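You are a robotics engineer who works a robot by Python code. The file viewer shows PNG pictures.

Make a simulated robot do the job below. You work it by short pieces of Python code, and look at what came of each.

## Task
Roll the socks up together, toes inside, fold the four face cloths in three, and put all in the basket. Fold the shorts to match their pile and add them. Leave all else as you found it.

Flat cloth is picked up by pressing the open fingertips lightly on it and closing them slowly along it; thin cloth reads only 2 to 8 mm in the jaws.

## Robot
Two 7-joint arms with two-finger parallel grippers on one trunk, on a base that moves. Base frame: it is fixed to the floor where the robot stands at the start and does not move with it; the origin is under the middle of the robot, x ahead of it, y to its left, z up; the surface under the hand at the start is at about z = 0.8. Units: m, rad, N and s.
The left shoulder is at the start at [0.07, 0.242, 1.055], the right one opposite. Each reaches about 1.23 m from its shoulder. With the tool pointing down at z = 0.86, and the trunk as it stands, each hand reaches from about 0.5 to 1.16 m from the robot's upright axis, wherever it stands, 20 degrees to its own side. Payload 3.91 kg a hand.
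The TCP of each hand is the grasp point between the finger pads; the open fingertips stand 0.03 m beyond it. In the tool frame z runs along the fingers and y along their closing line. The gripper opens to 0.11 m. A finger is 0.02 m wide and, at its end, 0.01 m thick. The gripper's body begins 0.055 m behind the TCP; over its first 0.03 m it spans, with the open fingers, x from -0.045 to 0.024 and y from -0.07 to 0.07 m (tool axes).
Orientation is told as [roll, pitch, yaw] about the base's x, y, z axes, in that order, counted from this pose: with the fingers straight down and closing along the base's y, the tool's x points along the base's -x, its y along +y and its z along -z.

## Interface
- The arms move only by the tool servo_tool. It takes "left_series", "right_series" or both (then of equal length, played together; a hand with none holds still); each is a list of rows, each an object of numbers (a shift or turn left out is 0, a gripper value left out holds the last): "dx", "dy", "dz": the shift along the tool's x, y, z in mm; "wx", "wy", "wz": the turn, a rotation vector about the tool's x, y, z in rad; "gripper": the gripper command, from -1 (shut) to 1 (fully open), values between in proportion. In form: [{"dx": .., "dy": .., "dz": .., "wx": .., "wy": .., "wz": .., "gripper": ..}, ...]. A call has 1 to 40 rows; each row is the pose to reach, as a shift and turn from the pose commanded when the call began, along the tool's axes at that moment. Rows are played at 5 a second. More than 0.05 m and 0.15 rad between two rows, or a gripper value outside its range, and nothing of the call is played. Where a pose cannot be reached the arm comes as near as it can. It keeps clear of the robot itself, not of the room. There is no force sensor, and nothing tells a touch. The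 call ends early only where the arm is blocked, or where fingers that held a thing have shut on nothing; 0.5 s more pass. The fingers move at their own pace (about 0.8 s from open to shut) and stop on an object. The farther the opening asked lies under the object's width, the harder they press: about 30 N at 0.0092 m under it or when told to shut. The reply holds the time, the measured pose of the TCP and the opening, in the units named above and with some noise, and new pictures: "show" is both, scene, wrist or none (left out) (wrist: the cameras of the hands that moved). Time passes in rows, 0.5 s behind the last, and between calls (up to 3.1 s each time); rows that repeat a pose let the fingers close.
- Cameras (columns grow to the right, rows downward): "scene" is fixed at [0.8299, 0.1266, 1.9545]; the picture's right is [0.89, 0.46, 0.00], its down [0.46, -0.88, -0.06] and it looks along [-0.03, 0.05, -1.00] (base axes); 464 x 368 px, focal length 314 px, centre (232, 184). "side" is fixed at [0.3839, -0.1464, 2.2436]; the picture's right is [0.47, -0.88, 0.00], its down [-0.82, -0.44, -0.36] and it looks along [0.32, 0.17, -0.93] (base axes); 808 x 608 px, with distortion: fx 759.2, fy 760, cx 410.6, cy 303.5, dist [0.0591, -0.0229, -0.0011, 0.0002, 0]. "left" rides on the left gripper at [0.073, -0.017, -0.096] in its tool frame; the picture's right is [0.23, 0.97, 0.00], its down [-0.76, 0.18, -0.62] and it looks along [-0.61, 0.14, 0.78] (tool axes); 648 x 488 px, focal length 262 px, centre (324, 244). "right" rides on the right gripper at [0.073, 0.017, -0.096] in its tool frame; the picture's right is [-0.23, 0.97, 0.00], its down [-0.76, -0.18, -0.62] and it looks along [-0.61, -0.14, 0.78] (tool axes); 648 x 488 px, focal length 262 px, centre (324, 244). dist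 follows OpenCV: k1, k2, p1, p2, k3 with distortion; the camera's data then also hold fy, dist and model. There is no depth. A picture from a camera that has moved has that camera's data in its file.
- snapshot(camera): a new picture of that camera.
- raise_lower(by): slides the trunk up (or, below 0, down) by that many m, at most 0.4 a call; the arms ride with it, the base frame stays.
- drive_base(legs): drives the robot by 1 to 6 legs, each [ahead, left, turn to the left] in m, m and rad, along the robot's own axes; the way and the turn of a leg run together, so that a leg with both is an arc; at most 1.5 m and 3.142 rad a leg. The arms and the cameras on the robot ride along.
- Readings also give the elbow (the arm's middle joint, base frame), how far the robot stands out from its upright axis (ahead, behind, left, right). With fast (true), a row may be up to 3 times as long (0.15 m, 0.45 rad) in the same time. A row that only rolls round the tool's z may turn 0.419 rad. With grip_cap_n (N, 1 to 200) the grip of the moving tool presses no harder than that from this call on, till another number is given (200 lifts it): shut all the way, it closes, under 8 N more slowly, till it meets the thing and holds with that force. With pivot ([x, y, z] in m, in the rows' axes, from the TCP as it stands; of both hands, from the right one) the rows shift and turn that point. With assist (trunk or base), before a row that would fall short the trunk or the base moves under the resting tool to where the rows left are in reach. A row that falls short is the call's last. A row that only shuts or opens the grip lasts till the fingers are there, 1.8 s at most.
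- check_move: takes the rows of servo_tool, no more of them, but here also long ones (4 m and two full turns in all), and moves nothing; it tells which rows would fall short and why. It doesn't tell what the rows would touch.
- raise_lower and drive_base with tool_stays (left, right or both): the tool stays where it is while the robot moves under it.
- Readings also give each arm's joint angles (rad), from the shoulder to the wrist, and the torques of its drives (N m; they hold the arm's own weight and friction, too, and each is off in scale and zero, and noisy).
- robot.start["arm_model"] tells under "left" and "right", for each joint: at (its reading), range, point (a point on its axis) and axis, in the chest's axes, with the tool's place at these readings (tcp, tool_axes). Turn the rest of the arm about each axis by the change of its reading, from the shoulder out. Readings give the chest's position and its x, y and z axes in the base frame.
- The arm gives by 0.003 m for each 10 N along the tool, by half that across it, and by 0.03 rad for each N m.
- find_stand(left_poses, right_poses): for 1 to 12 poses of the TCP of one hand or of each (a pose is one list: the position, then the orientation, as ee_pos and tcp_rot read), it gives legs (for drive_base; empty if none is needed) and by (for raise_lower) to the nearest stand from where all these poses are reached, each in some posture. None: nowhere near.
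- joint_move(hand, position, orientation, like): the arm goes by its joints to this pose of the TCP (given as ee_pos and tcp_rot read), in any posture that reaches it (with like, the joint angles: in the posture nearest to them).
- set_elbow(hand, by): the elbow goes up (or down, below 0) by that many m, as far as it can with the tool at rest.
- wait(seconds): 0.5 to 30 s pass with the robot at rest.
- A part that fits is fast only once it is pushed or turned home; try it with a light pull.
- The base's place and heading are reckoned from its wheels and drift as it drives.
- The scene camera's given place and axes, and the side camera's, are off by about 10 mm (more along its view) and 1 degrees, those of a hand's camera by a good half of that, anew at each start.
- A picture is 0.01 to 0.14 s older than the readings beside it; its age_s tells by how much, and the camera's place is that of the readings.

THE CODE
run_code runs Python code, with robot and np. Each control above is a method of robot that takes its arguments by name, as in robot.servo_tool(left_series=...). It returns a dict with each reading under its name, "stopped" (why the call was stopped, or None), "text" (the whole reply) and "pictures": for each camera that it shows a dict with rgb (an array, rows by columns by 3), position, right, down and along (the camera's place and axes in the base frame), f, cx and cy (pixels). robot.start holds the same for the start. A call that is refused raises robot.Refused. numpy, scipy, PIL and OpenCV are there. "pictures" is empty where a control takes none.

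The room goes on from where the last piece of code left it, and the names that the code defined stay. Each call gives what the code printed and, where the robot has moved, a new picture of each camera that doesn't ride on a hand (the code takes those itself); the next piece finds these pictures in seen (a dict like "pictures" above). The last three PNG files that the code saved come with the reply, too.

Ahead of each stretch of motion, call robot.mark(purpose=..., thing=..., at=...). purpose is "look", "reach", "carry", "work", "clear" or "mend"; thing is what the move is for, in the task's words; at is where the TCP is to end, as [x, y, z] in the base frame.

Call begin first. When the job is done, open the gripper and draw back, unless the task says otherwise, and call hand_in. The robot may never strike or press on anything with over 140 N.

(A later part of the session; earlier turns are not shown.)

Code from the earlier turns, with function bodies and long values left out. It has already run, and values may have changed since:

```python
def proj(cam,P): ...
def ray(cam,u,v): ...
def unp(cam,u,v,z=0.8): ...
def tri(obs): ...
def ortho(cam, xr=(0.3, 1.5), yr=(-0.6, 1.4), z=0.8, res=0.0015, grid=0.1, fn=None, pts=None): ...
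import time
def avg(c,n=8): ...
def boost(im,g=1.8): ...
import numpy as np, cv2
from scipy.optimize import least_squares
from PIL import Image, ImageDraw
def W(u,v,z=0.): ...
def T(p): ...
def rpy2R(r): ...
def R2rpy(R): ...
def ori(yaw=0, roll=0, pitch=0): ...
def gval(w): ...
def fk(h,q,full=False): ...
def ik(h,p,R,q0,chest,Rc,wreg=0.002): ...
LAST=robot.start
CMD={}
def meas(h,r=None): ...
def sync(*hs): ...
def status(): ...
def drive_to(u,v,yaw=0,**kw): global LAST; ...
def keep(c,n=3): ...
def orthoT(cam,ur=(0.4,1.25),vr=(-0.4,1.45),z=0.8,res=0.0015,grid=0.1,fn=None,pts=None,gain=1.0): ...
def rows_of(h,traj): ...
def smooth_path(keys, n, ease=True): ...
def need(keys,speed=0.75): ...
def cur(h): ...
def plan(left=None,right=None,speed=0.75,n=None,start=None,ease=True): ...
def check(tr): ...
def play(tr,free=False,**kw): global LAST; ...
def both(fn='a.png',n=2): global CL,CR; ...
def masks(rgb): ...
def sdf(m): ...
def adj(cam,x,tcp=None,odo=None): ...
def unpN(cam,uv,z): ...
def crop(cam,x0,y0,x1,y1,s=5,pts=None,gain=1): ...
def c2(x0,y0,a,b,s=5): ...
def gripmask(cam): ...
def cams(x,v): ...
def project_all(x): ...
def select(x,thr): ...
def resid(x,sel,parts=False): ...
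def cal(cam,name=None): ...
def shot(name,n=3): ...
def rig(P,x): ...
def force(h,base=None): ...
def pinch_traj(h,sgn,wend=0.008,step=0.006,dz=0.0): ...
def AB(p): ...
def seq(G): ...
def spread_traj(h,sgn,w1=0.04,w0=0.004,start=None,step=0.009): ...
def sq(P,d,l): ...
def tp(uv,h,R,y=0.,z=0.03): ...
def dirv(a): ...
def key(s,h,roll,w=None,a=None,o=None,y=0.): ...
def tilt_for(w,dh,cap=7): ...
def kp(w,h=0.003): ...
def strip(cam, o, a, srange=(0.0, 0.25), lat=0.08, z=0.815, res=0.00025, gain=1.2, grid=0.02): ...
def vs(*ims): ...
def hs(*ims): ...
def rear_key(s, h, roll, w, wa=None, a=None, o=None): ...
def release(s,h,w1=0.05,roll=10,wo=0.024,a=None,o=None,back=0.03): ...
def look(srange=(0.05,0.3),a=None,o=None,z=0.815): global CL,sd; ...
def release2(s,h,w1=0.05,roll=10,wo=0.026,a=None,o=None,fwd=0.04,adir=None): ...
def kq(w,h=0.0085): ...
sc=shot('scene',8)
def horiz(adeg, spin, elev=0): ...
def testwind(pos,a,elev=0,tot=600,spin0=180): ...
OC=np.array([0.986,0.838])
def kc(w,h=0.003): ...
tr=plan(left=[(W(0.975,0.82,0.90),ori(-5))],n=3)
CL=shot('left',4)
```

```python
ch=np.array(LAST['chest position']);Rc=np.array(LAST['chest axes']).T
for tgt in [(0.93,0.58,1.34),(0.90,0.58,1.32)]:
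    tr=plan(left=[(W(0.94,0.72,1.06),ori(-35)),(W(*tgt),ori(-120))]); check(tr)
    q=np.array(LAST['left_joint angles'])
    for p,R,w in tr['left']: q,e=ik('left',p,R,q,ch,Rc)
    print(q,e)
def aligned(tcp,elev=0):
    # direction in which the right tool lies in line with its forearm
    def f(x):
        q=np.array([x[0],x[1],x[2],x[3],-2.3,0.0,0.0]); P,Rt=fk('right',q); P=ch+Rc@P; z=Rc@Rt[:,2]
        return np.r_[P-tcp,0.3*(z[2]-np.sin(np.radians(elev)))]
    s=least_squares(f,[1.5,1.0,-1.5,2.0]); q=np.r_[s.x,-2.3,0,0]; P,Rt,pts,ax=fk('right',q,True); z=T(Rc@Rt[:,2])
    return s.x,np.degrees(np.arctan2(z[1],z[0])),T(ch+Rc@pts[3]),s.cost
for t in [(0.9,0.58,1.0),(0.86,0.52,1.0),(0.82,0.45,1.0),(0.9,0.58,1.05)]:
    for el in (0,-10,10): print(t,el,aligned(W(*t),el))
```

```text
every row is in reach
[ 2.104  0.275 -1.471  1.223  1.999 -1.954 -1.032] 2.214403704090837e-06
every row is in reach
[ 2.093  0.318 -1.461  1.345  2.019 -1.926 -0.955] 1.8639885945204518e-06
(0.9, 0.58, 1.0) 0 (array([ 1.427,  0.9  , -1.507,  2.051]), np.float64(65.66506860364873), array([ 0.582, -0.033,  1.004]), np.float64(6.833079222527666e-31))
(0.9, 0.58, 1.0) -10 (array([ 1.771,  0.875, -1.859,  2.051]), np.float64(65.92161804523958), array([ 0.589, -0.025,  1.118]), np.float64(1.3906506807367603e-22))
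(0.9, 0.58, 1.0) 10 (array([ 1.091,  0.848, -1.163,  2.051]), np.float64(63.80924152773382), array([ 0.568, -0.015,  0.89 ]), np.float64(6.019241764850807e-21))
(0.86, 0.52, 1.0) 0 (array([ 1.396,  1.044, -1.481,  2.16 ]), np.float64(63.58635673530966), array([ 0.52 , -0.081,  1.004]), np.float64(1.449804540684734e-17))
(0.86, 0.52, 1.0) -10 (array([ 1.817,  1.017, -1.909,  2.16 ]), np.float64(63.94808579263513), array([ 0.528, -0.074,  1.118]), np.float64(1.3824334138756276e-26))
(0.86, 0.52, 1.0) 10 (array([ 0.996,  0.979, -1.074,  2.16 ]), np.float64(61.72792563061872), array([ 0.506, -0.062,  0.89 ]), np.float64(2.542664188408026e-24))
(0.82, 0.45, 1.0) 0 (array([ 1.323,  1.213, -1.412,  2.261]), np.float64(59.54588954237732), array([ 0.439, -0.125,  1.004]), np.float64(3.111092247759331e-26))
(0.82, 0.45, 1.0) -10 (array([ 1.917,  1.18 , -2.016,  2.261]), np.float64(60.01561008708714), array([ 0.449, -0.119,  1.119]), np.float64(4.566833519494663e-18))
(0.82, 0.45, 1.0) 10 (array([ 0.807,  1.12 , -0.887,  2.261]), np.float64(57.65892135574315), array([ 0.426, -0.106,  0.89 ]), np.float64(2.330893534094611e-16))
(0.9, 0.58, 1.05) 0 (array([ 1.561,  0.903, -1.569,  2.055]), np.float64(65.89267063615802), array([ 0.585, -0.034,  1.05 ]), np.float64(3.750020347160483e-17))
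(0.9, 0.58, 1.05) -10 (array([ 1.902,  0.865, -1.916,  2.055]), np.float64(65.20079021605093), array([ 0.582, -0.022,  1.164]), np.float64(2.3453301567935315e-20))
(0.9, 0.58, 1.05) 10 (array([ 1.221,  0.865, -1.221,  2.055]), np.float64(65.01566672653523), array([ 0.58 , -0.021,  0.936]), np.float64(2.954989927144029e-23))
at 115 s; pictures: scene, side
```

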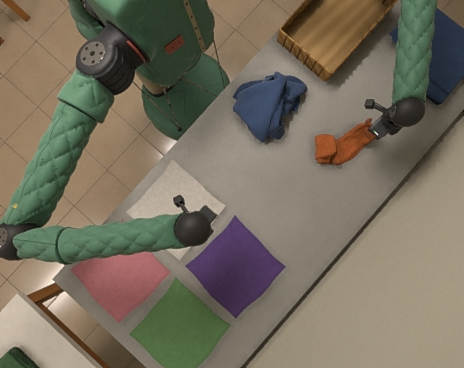

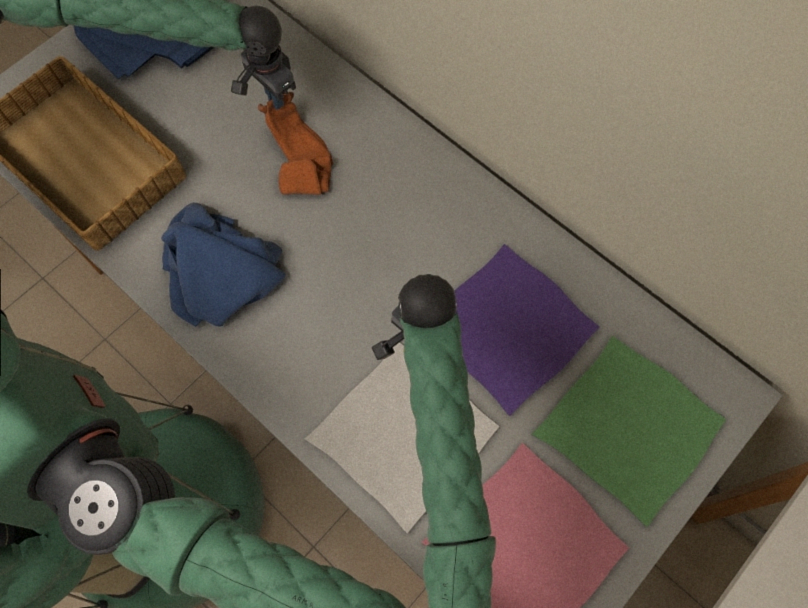

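```python
AA=65
tr=plan(left=[(W(0.945,0.74,1.05),ori(-25)),(W(0.92,0.64,1.22),ori(-60)),(W(0.90,0.58,1.34),ori(AA-180))])
play(tr); status()
robot.mark(purpose='reach',thing='socks',at=W(0.92,0.62,1.02).tolist())
Rw=horiz(AA,180); pw=W(0.855,0.48,1.02)
LAST=robot.joint_move(hand='right',position=pw.tolist(),orientation=R2rpy(Rw).tolist(),like=[1.45,1.05,-1.5,2.15,-2.25,0.05,-2.45])
sync('right'); status(); print(LAST['text'])
CR=shot('right',3); CL=shot('left',3); hs(Image.fromarray(CL['rgb']),Image.fromarray(CR['rgb'])).save('a.png')
```

```text
left T [0.901 0.578 1.34 ] err mm [ 1.4 -1.6  0.1] rot err [ 0.002  0.002 -0.   ] w 0.005 q [ 2.23  0.31 -1.63  1.32  2.15 -1.85 -0.93]
right T [0.74  0.199 0.999] err mm [-0.2 -0.  -0.6] rot err [0. 0. 0.] w 0.0406 q [ 1.86  1.32 -1.59  2.17 -1.37  1.74 -2.28]
clock 119.8 stopped None chest [0.161 0.61  1.055]
solution.py:74: UserWarning: Gimbal lock detected. Setting third angle to zero since it is not possible to uniquely determine all angles.
left T [0.901 0.579 1.34 ] err mm [ 0.6 -1.2  0. ] rot err [ 0.003  0.004 -0.   ] w 0.005 q [ 2.24  0.31 -1.63  1.32  2.16 -1.85 -0.93]
right T [0.855 0.479 1.02 ] err mm [0. 0. 0.] rot err [0. 0. 0.] w 0.0406 q [ 1.64  1.13 -1.71  2.18 -2.4  -0.12 -2.35]
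clock 123.9 stopped None chest [0.161 0.611 1.054]
clock: 123.9
left_ee_pos: [1.0127, 0.3473, 1.34]
left_tcp_rot: [-0.005, 0.0, -2.248]
left_gripper_width: 0.005
left_joint angles: [2.236, 0.312, -1.632, 1.325, 2.157, -1.852, -0.927]
left_joint torques: [47.27, 0.11, 16.91, -10.78, -0.17, -0.36, 0.03]
left_elbow: [0.855, 0.806, 1.378]
right_ee_pos: [0.9448, 0.2615, 1.02]
right_tcp_rot: [2.78, -1.567, -1.885]
right_gripper_width: 0.0406
right_joint angles: [1.635, 1.127, -1.707, 2.178, -2.4, -0.122, -2.347]
right_joint torques: [34.55, -1.0, 16.87, 2.8, -0.09, -0.85, -0.04]
right_elbow: [0.446, -0.215, 1.067]
trunk travel left (down, up): [-0.5, 0.44]
robot x, y, heading: [0.2939, 0.5595, -0.245]
stands out: [0.81, 0.27, 0.46, 0.8]
chest position: [0.3025, 0.5548, 1.0544]
chest axes: [[0.9705, -0.2408, -0.0091], [0.2408, 0.9706, 0.0027], [0.0082, -0.0049, 1.0]]
at 124 s; pictures: scene, side, a.png
```

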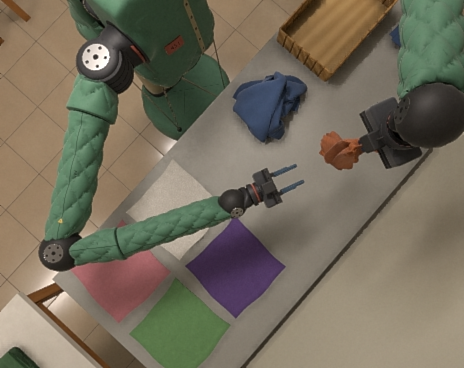

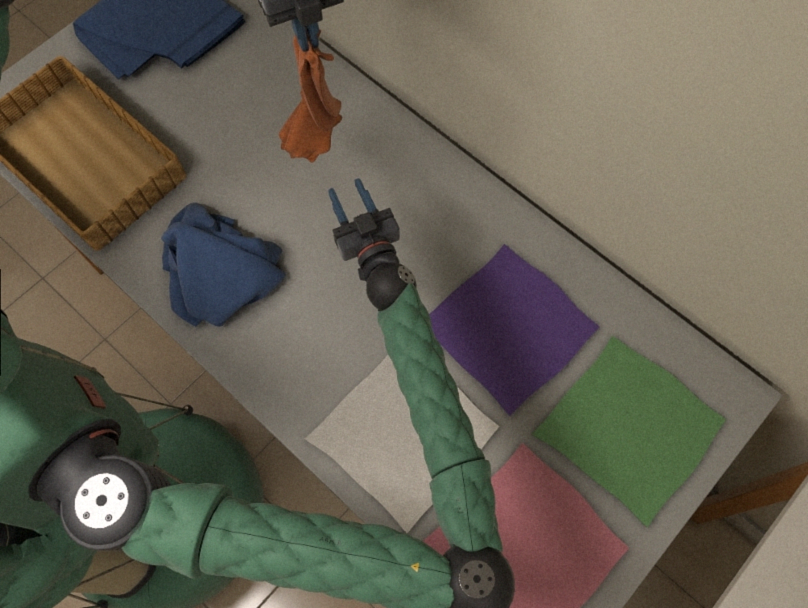

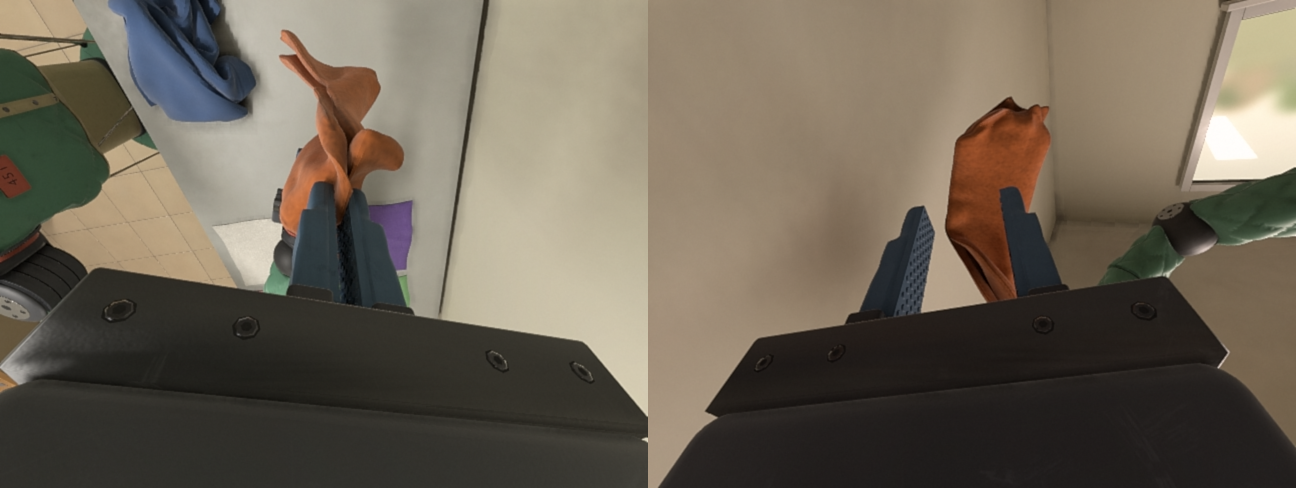

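```python
tr={'right':[(CMD['right'][0],horiz(AA,180+x),0.04) for x in np.linspace(0,620,32)[1:]]}
check(tr)
CR=shot('right',5); CL=shot('left',5); sd=shot('side',8); sc=shot('scene',8)
hs(crop(CR,270,80,430,310,4,gain=1.4),crop(CL,260,15,420,245,4,gain=1.1)).save('a.png')
hs(crop(sd,265,30,355,170,7,gain=1.4),crop(sc,310,110,380,180,14,gain=1.3)).save('b.png')
```

```text
right hand would fall short: row 10, 11, 12, 13, 14, 15, 28, 29, 30, 31 (row 10: joint 5, 7 at its end (1 is at the shoulder); short by 0.001 m and 1.693 rad; another posture of the arm reaches the last pose; with assist the robot looks for a place from which the rows are in reach)
at 124 s; pictures: scene, side, a.png, b.png
```

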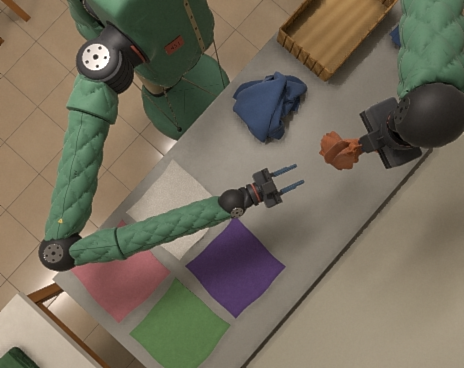

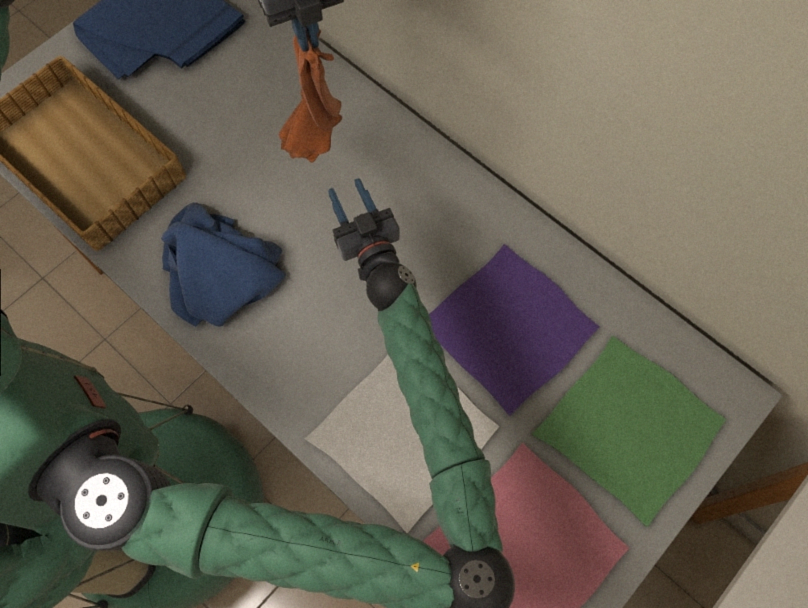

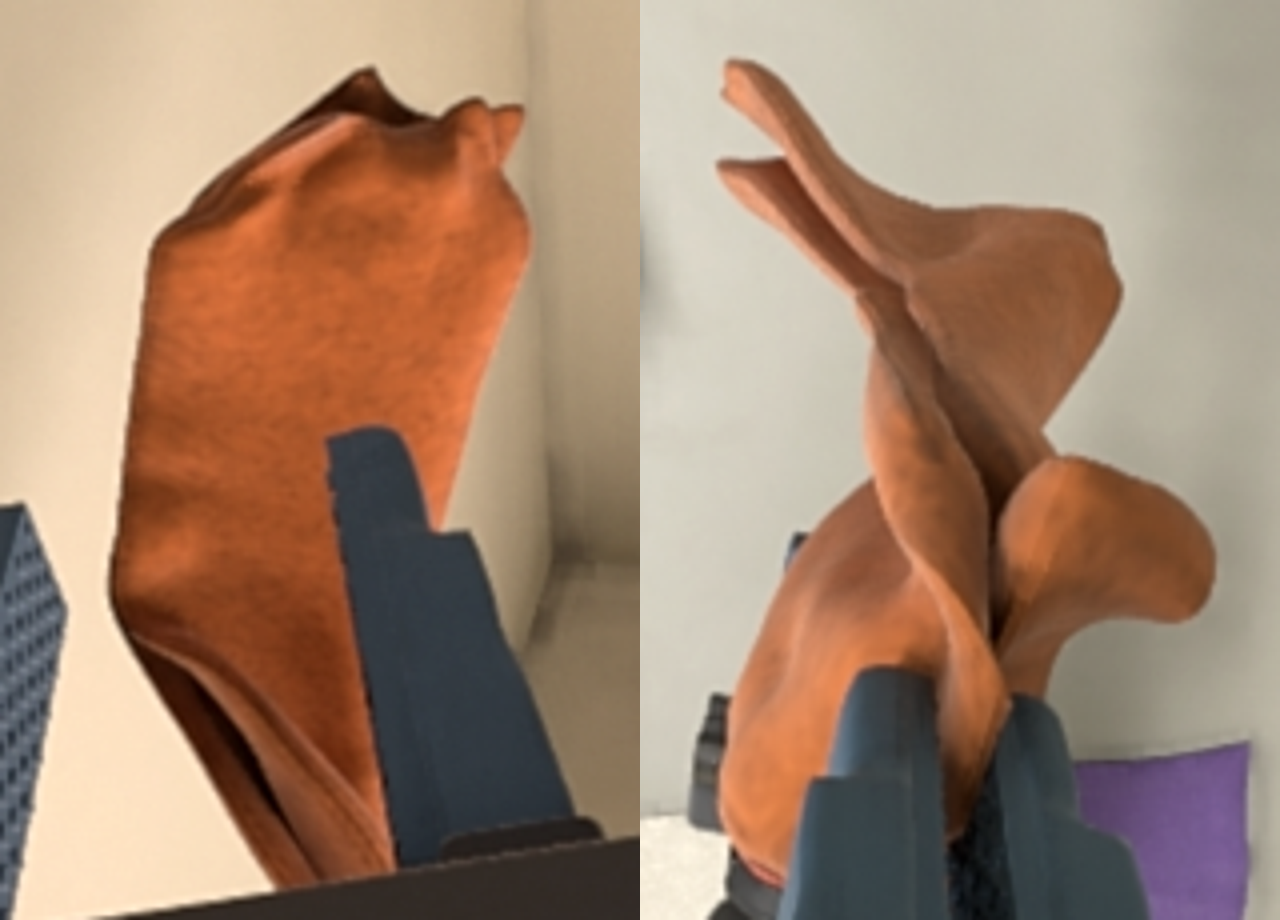

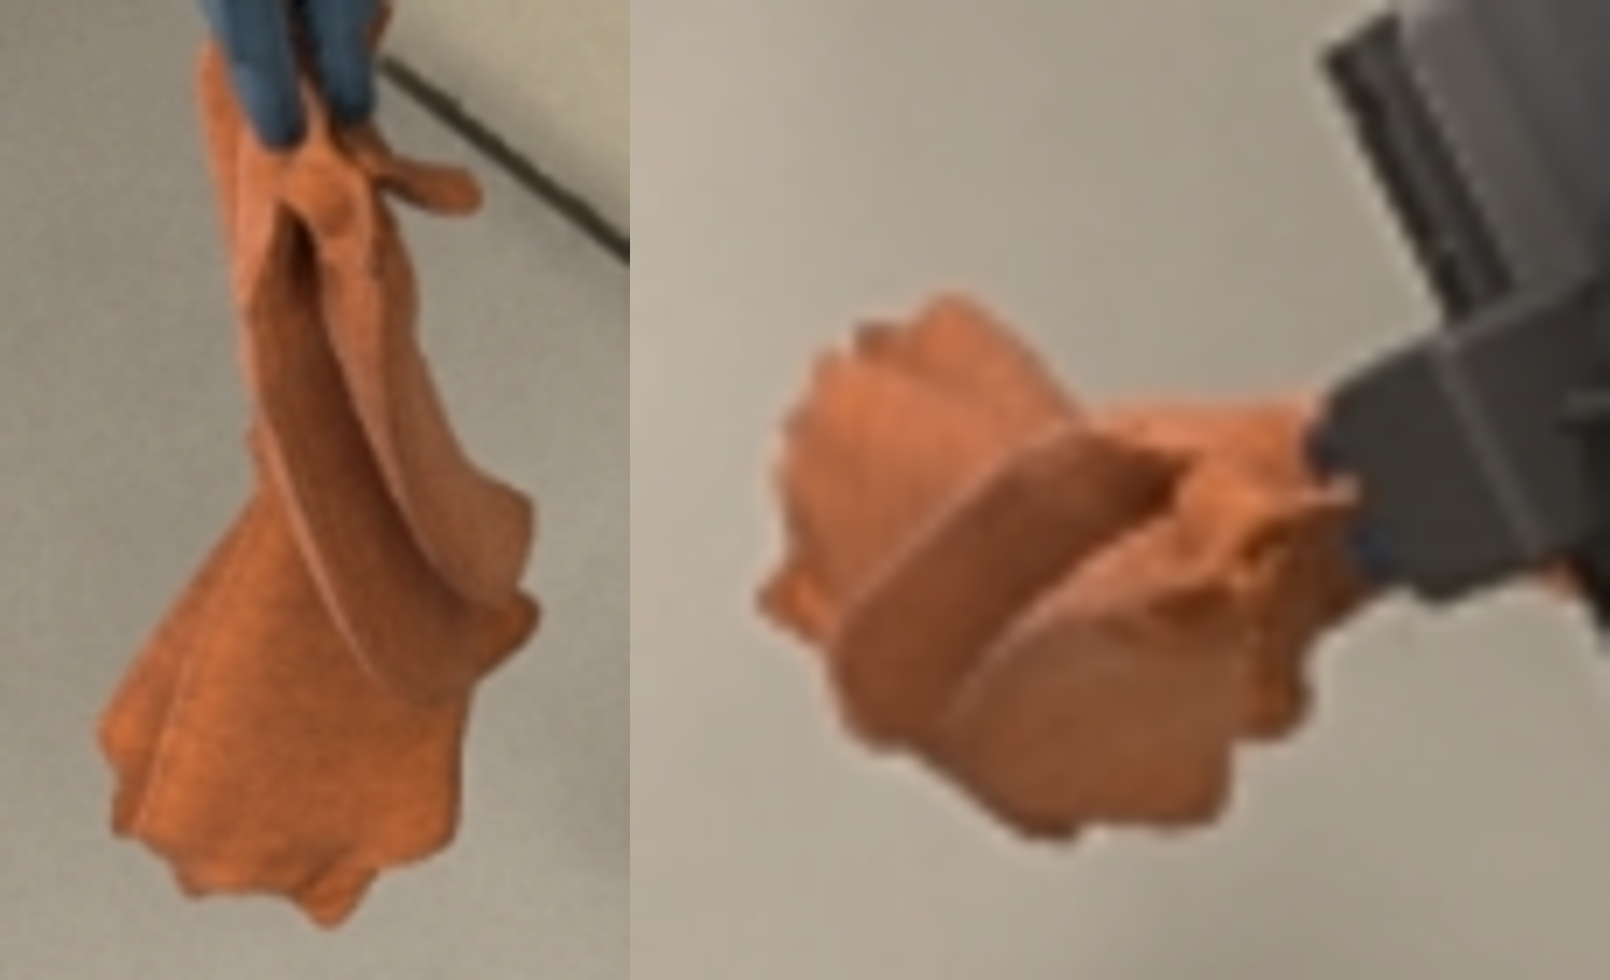

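```python
print(robot.check_move(right_series=[dict(wz=float(np.radians(x))) for x in np.linspace(0,620,32)[1:]])['text'])
def cR(a,b): return c2(270,80,a,b,4)
def cLf(a,b): return c2(260,15,a-640,b,4)
def cS(a,b): return c2(265,30,a,b,7)
for name,obs in {'outer shoulder':[(CR,*cR(160,235)),(sd,*cS(455,840))],
 'inner shoulder a':[(CR,*cR(528,228)),(sd,*cS(98,735))],
 'inner shoulder a+L':[(CR,*cR(528,228)),(sd,*cS(98,735)),(CL,*cLf(735,60))],
 'inner shoulder b':[(CR,*cR(500,170)),(sd,*cS(135,830)),(CL,*cLf(718,165))],
 'spike out low':[(CR,*cR(370,68)),(sd,*cS(330,925))],
 'spike out up':[(CR,*cR(340,112)),(sd,*cS(310,900))],
 'spike in low':[(CR,*cR(522,107)),(sd,*cS(115,830))],
 'spike in up':[(CR,*cR(472,98)),(sd,*cS(190,893))]}.items():
    P,e=tri(obs); print(name,T(P),np.round(e,1))
```

```text
Traceback (most recent call last):
  File "code54", line 2, in <module>
    print(robot.check_move(right_series=[dict(wz=float(np.radians(x))) for x in np.linspace(0,620,32)[1:]])['text'])
          ~~~~~~~~~~~~~~~~^^^^^^^^^^^^^^^^^^^^^^^^^^^^^^^^^^^^^^^^^^^^^^^^^^^^^^^^^^^^^^^^^^^^^^^^^^^^^^^^^
Refused: 7.3303828583761845 is not a number from -6.98132 to 6.98132
at 124 s; pictures: none, as the robot has not moved
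```

```python
print(robot.check_move(right_series=[dict(wz=float(np.radians(x))) for x in np.linspace(0,399,21)[1:]])['text'])
def cR(a,b): return c2(270,80,a,b,4)
def cLf(a,b): return c2(260,15,a-640,b,4)
def cS(a,b): return c2(265,30,a,b,7)
for name,obs in {'outer shoulder':[(CR,*cR(160,235)),(sd,*cS(455,840))],
 'inner shoulder a':[(CR,*cR(528,228)),(sd,*cS(98,735))],
 'inner shoulder a+L':[(CR,*cR(528,228)),(sd,*cS(98,735)),(CL,*cLf(735,60))],
 'inner shoulder b':[(CR,*cR(500,170)),(sd,*cS(135,830)),(CL,*cLf(718,165))],
 'spike out low':[(CR,*cR(370,68)),(sd,*cS(330,925))],
 'spike out up':[(CR,*cR(340,112)),(sd,*cS(310,900))],
 'spike in low':[(CR,*cR(522,107)),(sd,*cS(115,830))],
 'spike in up':[(CR,*cR(472,98)),(sd,*cS(190,893))]}.items():
    P,e=tri(obs); print(name,T(P),np.round(e,1))
```

```text
right hand would fall short: row 18, 19, 20 (row 18: joint 3, 7 at its end (1 is at the shoulder); short by 0.002 m and 0.297 rad; another posture of the arm reaches the last pose; with assist the robot looks for a place from which the rows are in reach)
outer shoulder [0.91  0.586 1.007] [1.7 0.7]
inner shoulder a [0.857 0.662 1.039] [2.7 1.3]
inner shoulder a+L [0.858 0.661 1.038] [4.2 0.9 2.9]
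inner shoulder b [0.85  0.639 1.02 ] [6.1 2.4 5.2]
spike out low [0.873 0.604 0.988] [6.8 2.5]
spike out up [0.877 0.608 0.994] [0.3 0.1]
spike in low [0.853 0.655 1.009] [0.3 0.1]
spike in up [0.856 0.631 1.   ] [1.5 0.6]
at 124 s; pictures: scene, side
```

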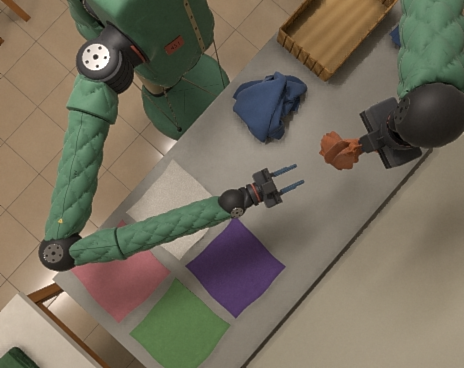

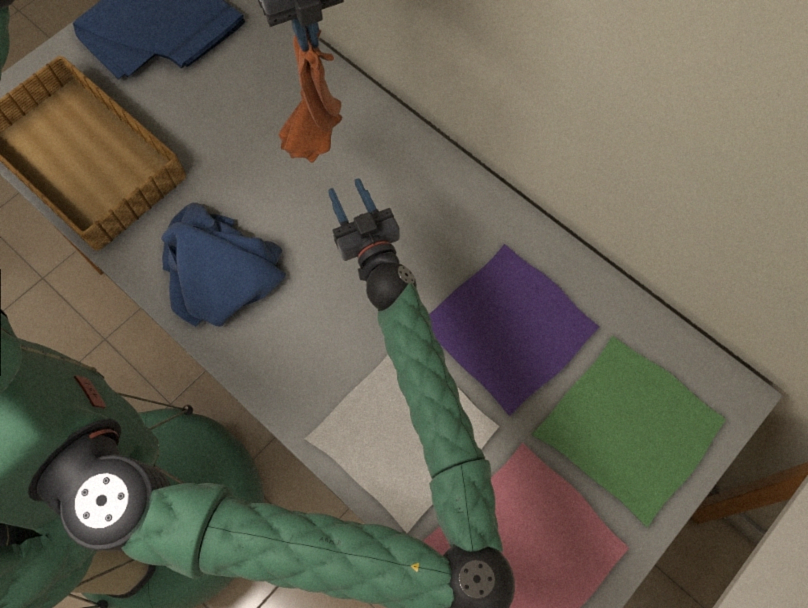

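```python
aV=W(*dirv(AA)); fV=W(*dirv(AA-90))
tr=plan(left=[(W(0.90,0.58,1.34),ori(-181))],right=[(W(0.875,0.52,1.018),horiz(AA,180),0.07)],speed=0.65)
check(tr); play(tr); status()
CR=shot('right',5); CL=shot('left',5); sd=shot('side',8); sc=shot('scene',8)
hs(crop(CR,250,50,410,280,4,gain=1.4),crop(CL,260,15,420,245,4,gain=1.1)).save('a.png')
hs(crop(sd,275,30,375,190,6,gain=1.4),crop(sc,300,110,380,190,12,gain=1.3)).save('b.png')
```

```text
every row is in reach
left T [0.901 0.579 1.339] err mm [ 1.4 -1.2 -0.5] rot err [0.004 0.004 0.004] w 0.0048 q [ 2.22  0.31 -1.61  1.32  2.14 -1.86 -2.07]
right T [0.875 0.52  1.018] err mm [ 0.1  0.4 -0.3] rot err [-0. -0.  0.] w 0.0686 q [ 1.53  1.04 -1.59  2.14 -2.38 -0.05 -2.39]
clock 127.3 stopped None chest [0.162 0.611 1.054]
at 128 s; pictures: scene, side, a.png, b.png
```

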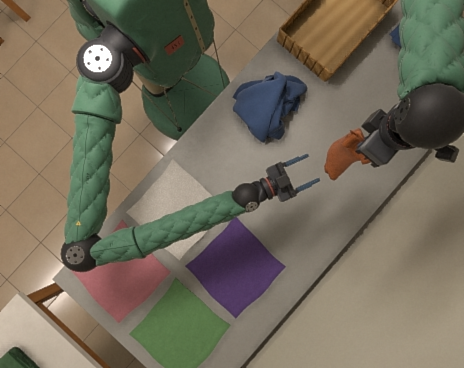

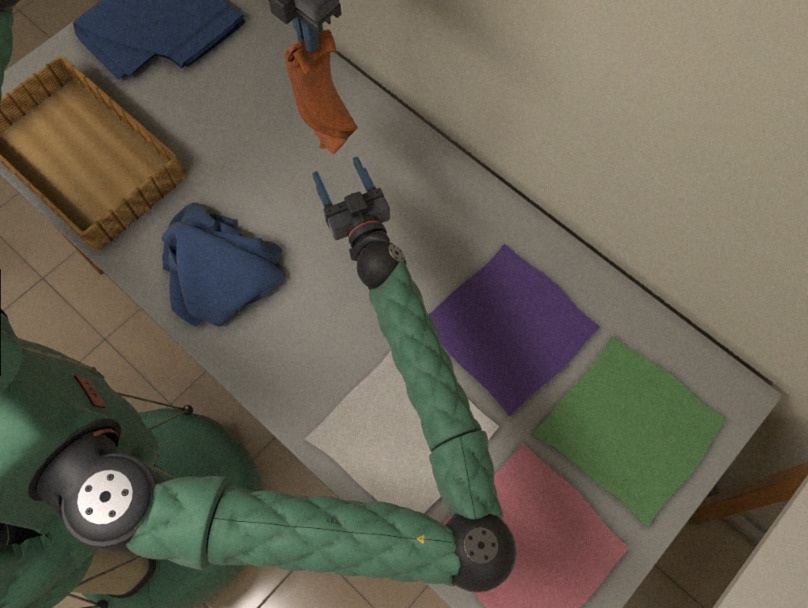

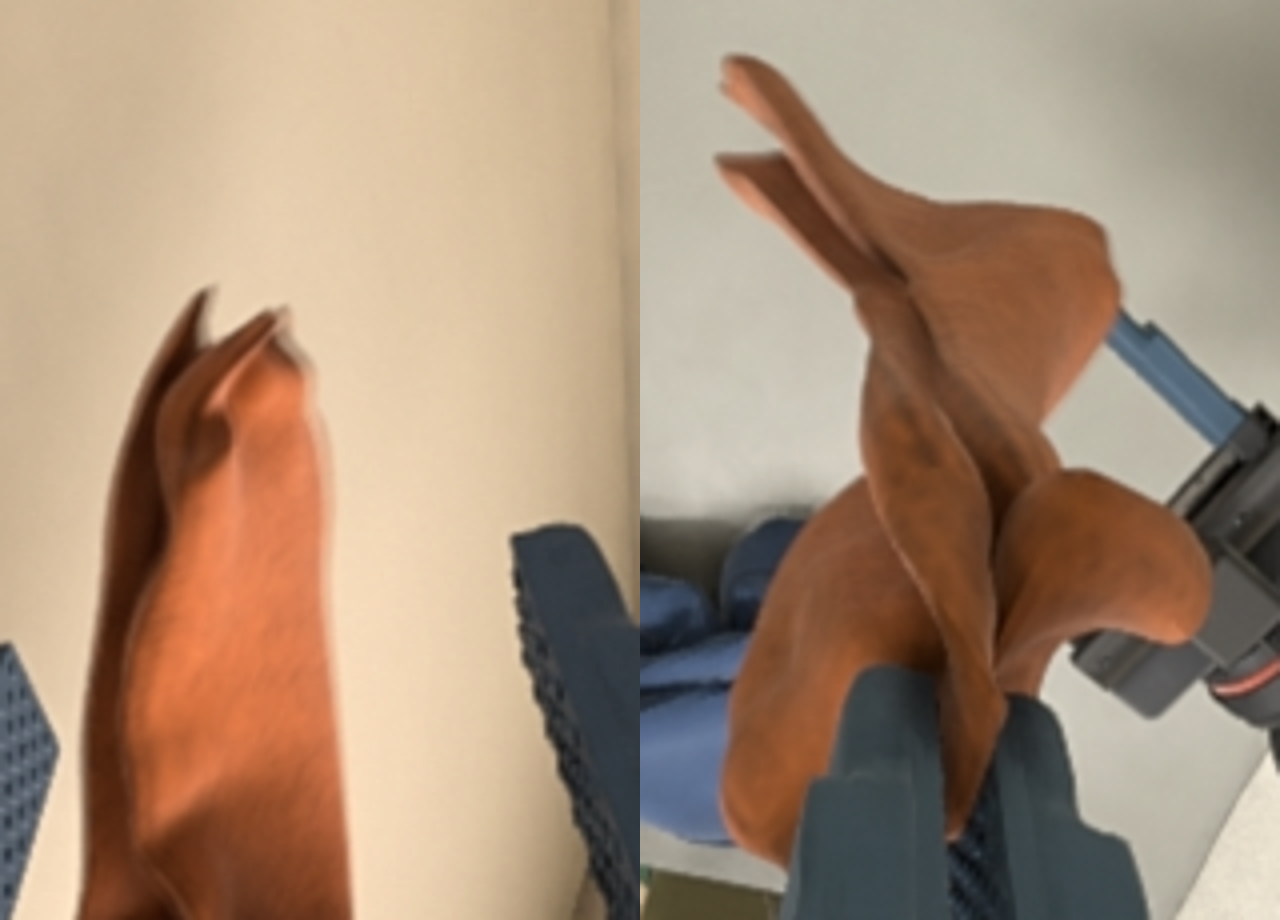

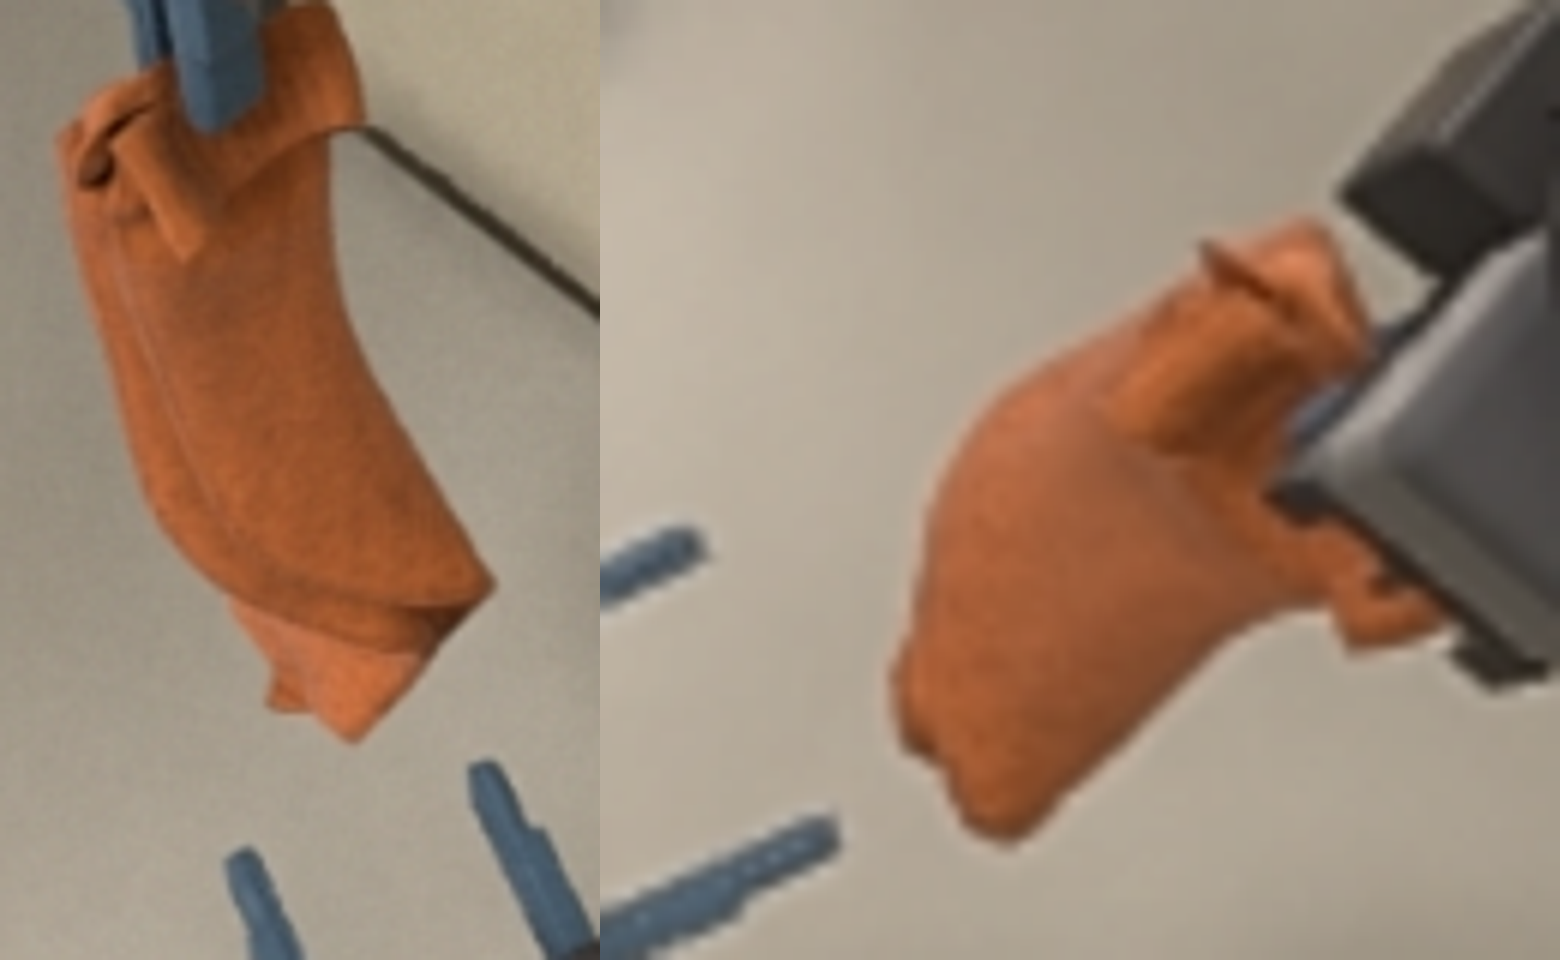

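```python
tr=plan(right=[(W(0.917,0.601,1.017),horiz(AA,180),0.055)],n=5); play(tr); status()
CR=shot('right',3); CL=shot('left',3); sd=shot('side',5)
pts=[CMD['right'][0]+aV*0.03]
hs(crop(CR,230,70,430,300,4,gain=1.4),crop(CL,260,15,420,245,4,gain=1.1)).save('a.png')
crop(sd,275,30,375,190,6,gain=1.4).save('b.png')
```

```text
left T [0.901 0.579 1.339] err mm [ 1.5 -1.3 -0.6] rot err [0.004 0.004 0.004] w 0.0048 q [ 2.22  0.31 -1.61  1.32  2.14 -1.86 -2.07]
right T [0.917 0.602 1.016] err mm [ 0.   0.7 -0.6] rot err [0.003 0.002 0.   ] w 0.0546 q [ 1.43  0.86 -1.46  2.04 -2.4   0.06 -2.41]
clock 129.8 stopped None chest [0.163 0.612 1.054]
at 131 s; pictures: scene, side, a.png, b.png
```

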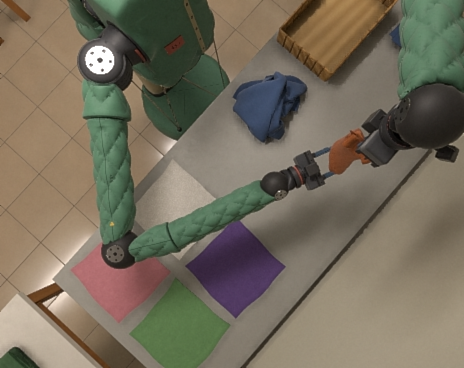

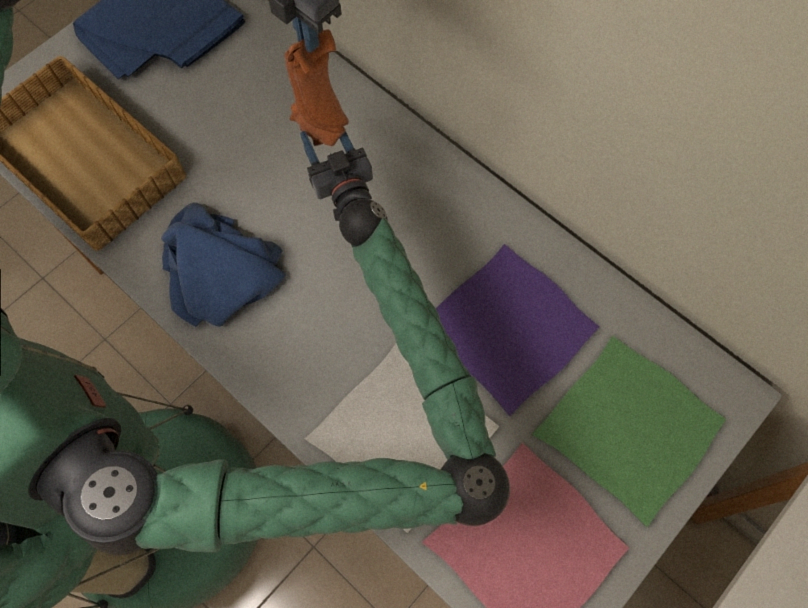

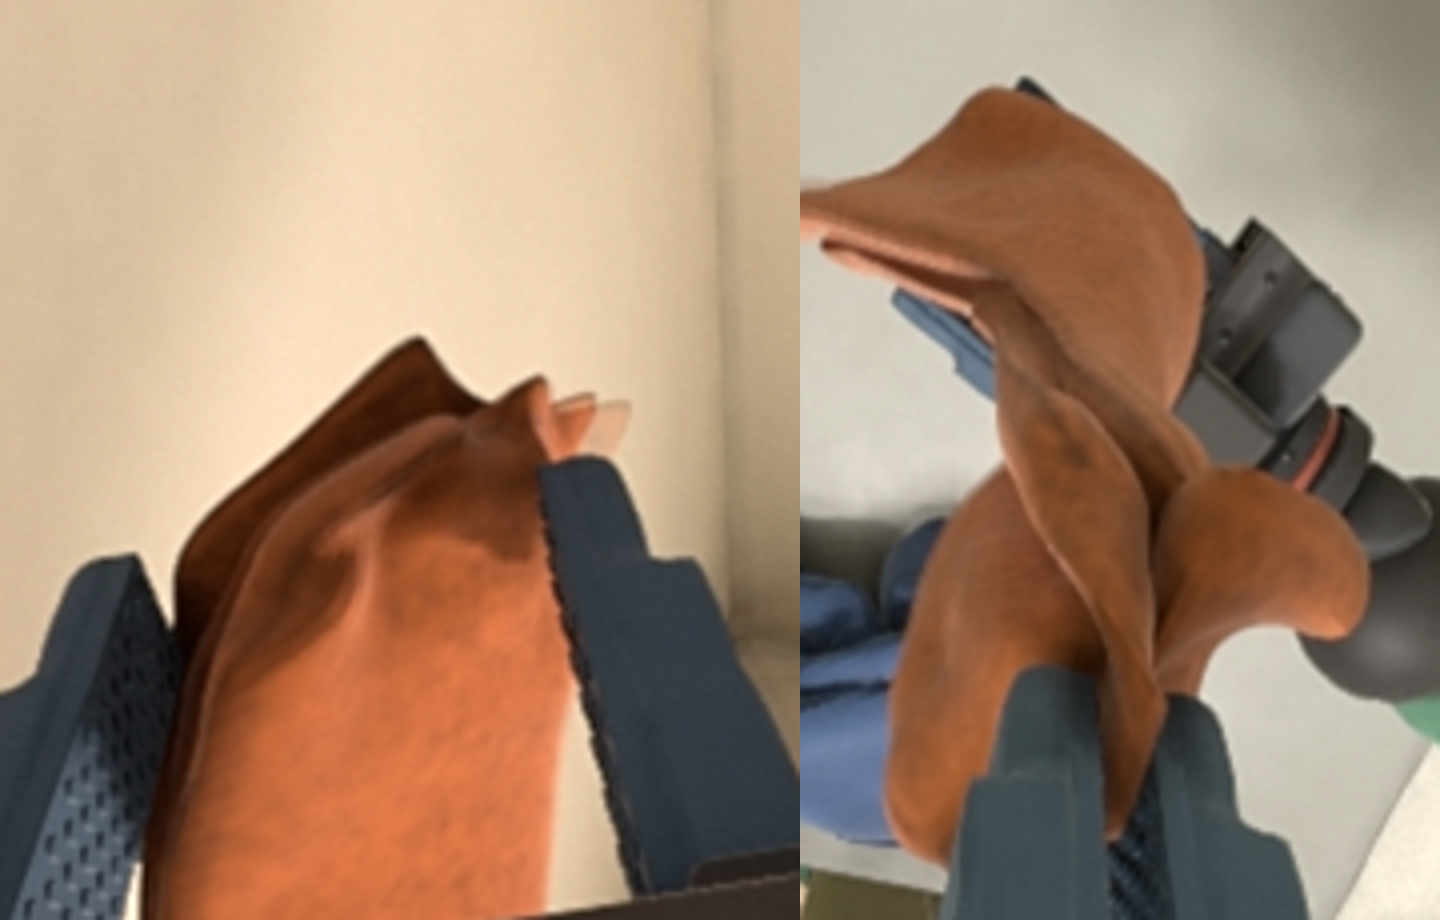

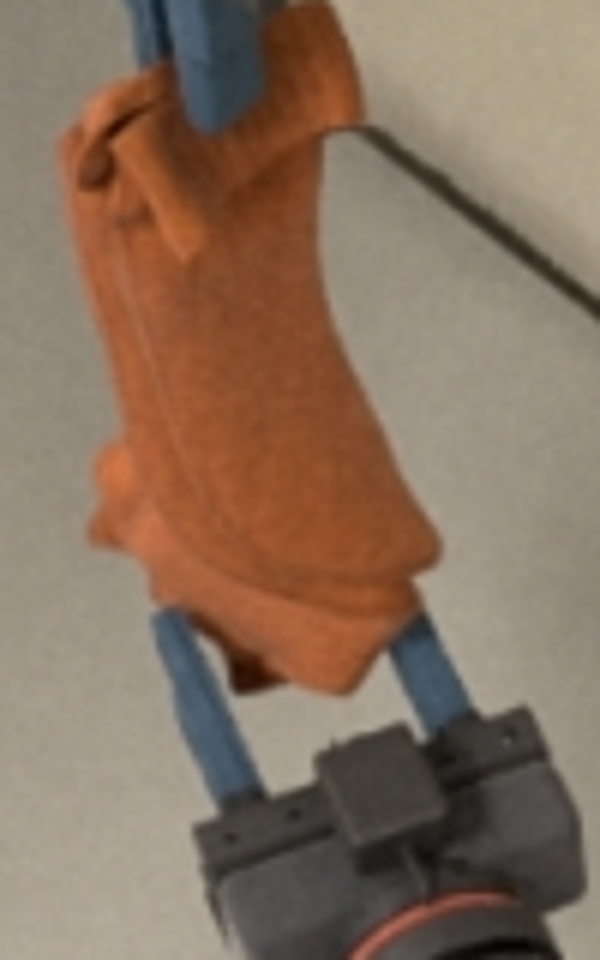

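```python
CR=shot('right',3); CL=shot('left',3); sd=shot('side',5); sc=shot('scene',6)
hs(crop(CR,230,70,430,300,4,gain=1.4),crop(CL,230,15,390,245,4,gain=1.1)).save('a.png')
hs(crop(sd,275,70,375,190,8,gain=1.4),crop(sc,295,115,375,195,12,gain=1.3)).save('b.png')
```

```text
at 131 s; pictures: a.png, b.png
```

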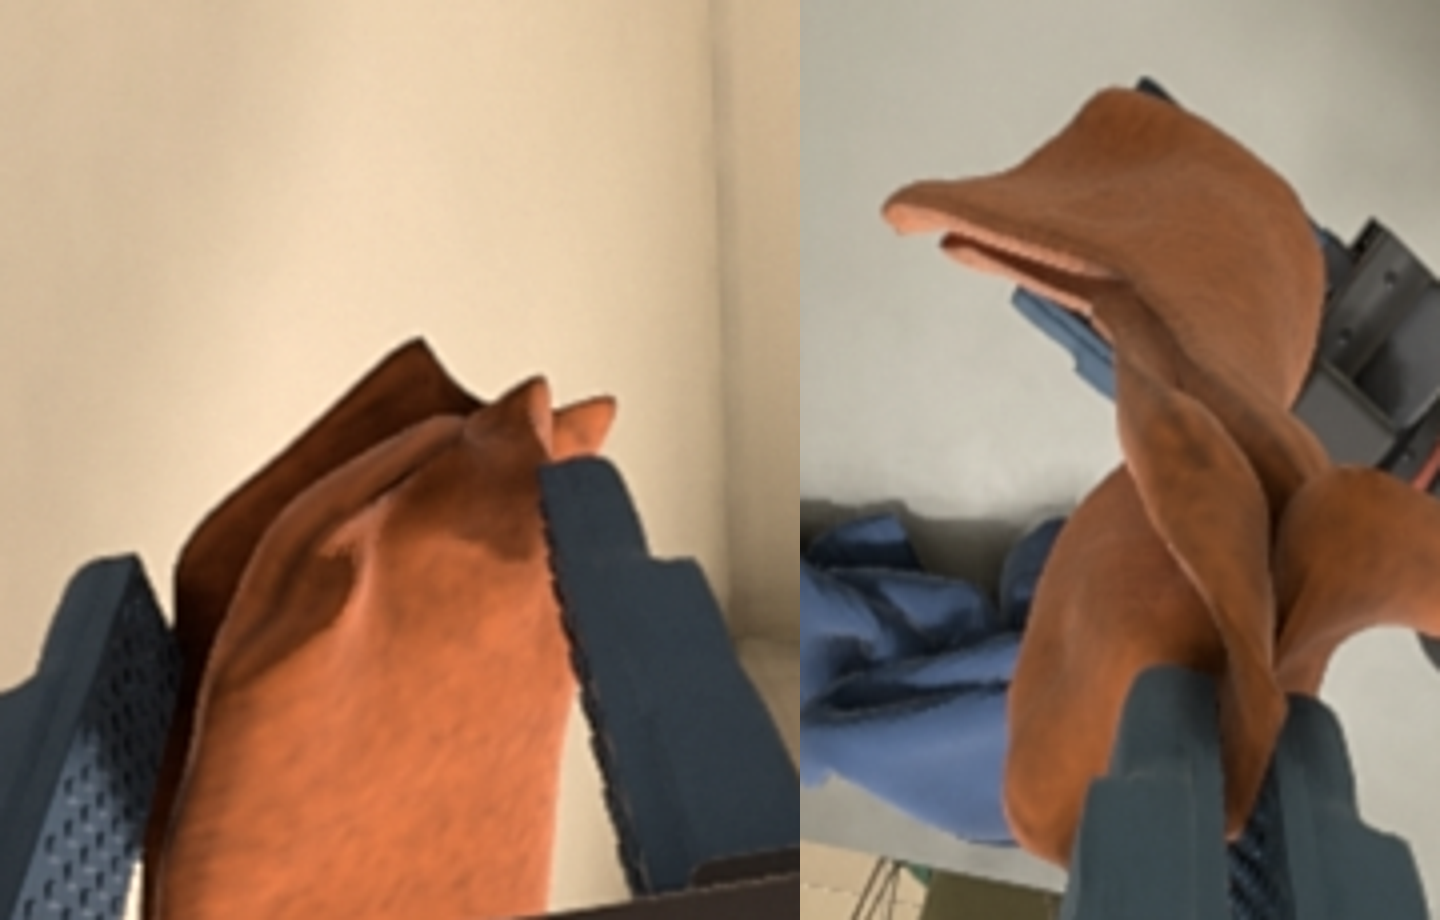

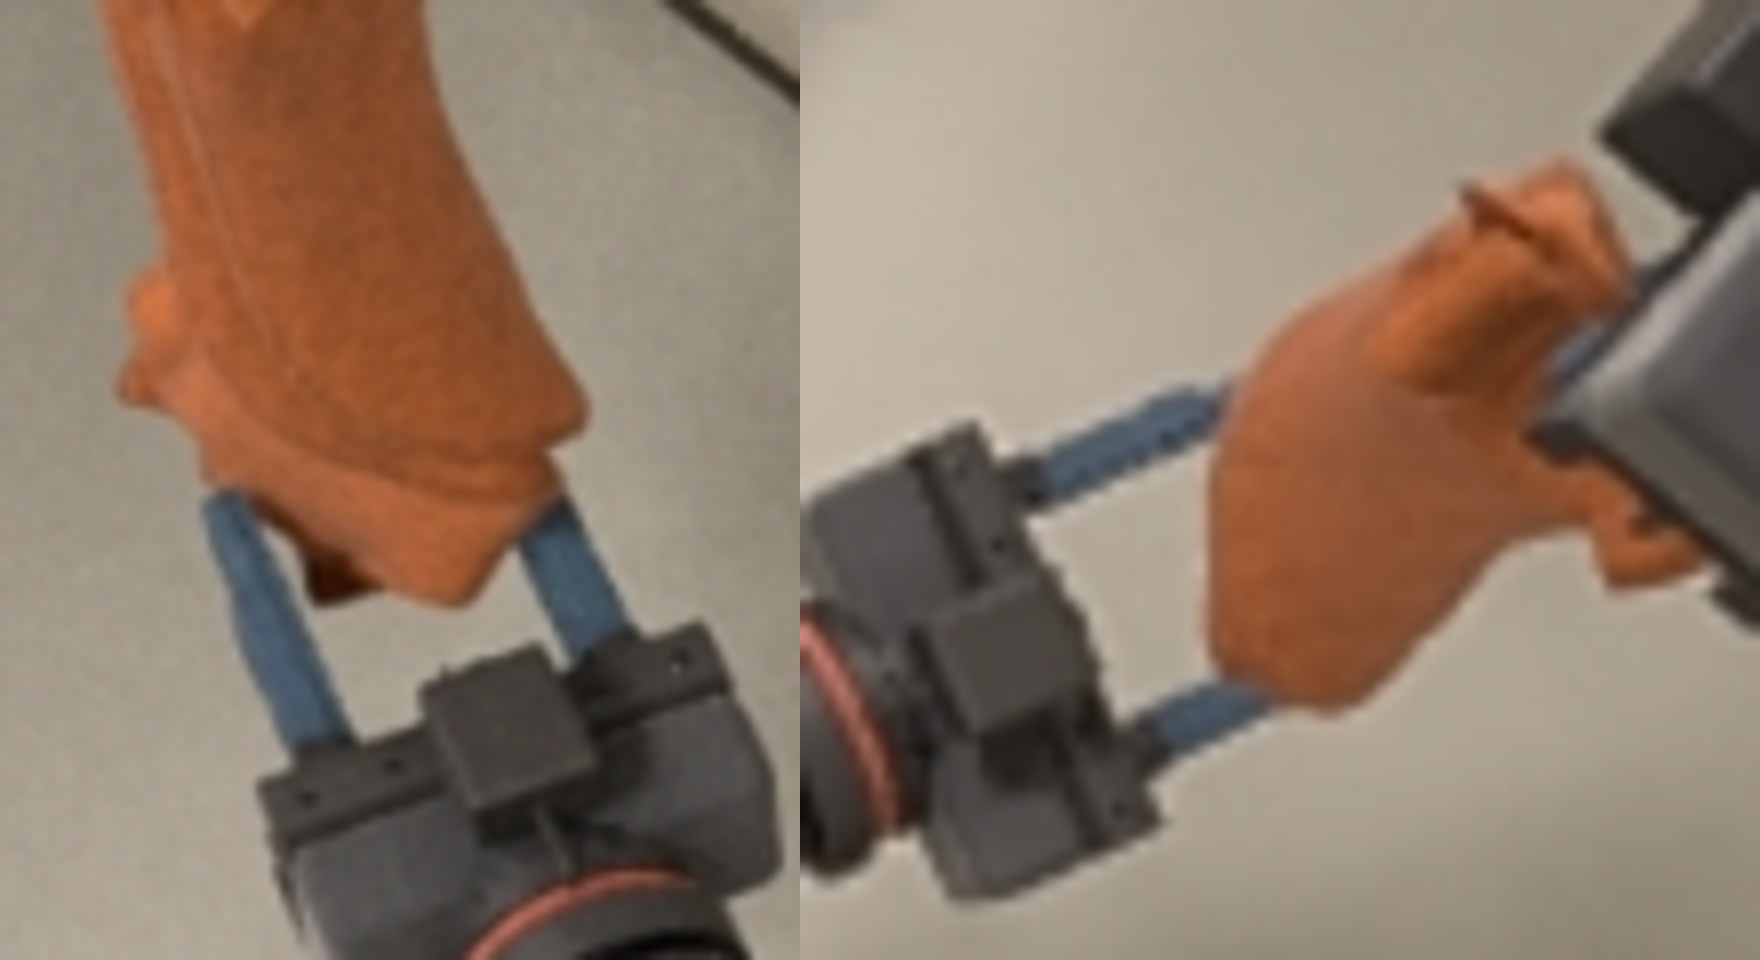

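```python
tr=plan(left=[(W(0.90,0.58,1.34),ori(-198))],right=[(W(0.917,0.601,1.017)-fV*0.004,horiz(AA,180),0.095)],n=5)
play(tr); status()
time.sleep(1)
CR=shot('right',3); CL=shot('left',3); sd=shot('side',5)
hs(crop(CR,200,70,460,300,4,gain=1.4),crop(CL,230,15,390,245,4,gain=1.1)).save('a.png')
crop(sd,275,70,375,190,8,gain=1.4).save('b.png')
```

```text
left T [0.902 0.579 1.339] err mm [ 1.8 -0.8 -0.7] rot err [0.005 0.003 0.   ] w 0.0047 q [ 2.21  0.31 -1.59  1.32  2.13 -1.87 -2.36]
right T [0.914 0.603 1.016] err mm [ 0.3  0.3 -0.7] rot err [-0.002 -0.    -0.002] w 0.0947 q [ 1.42  0.86 -1.45  2.05 -2.4   0.07 -2.41]
clock 132.6 stopped None chest [0.162 0.612 1.054]
at 134 s; pictures: scene, side, a.png, b.png
```

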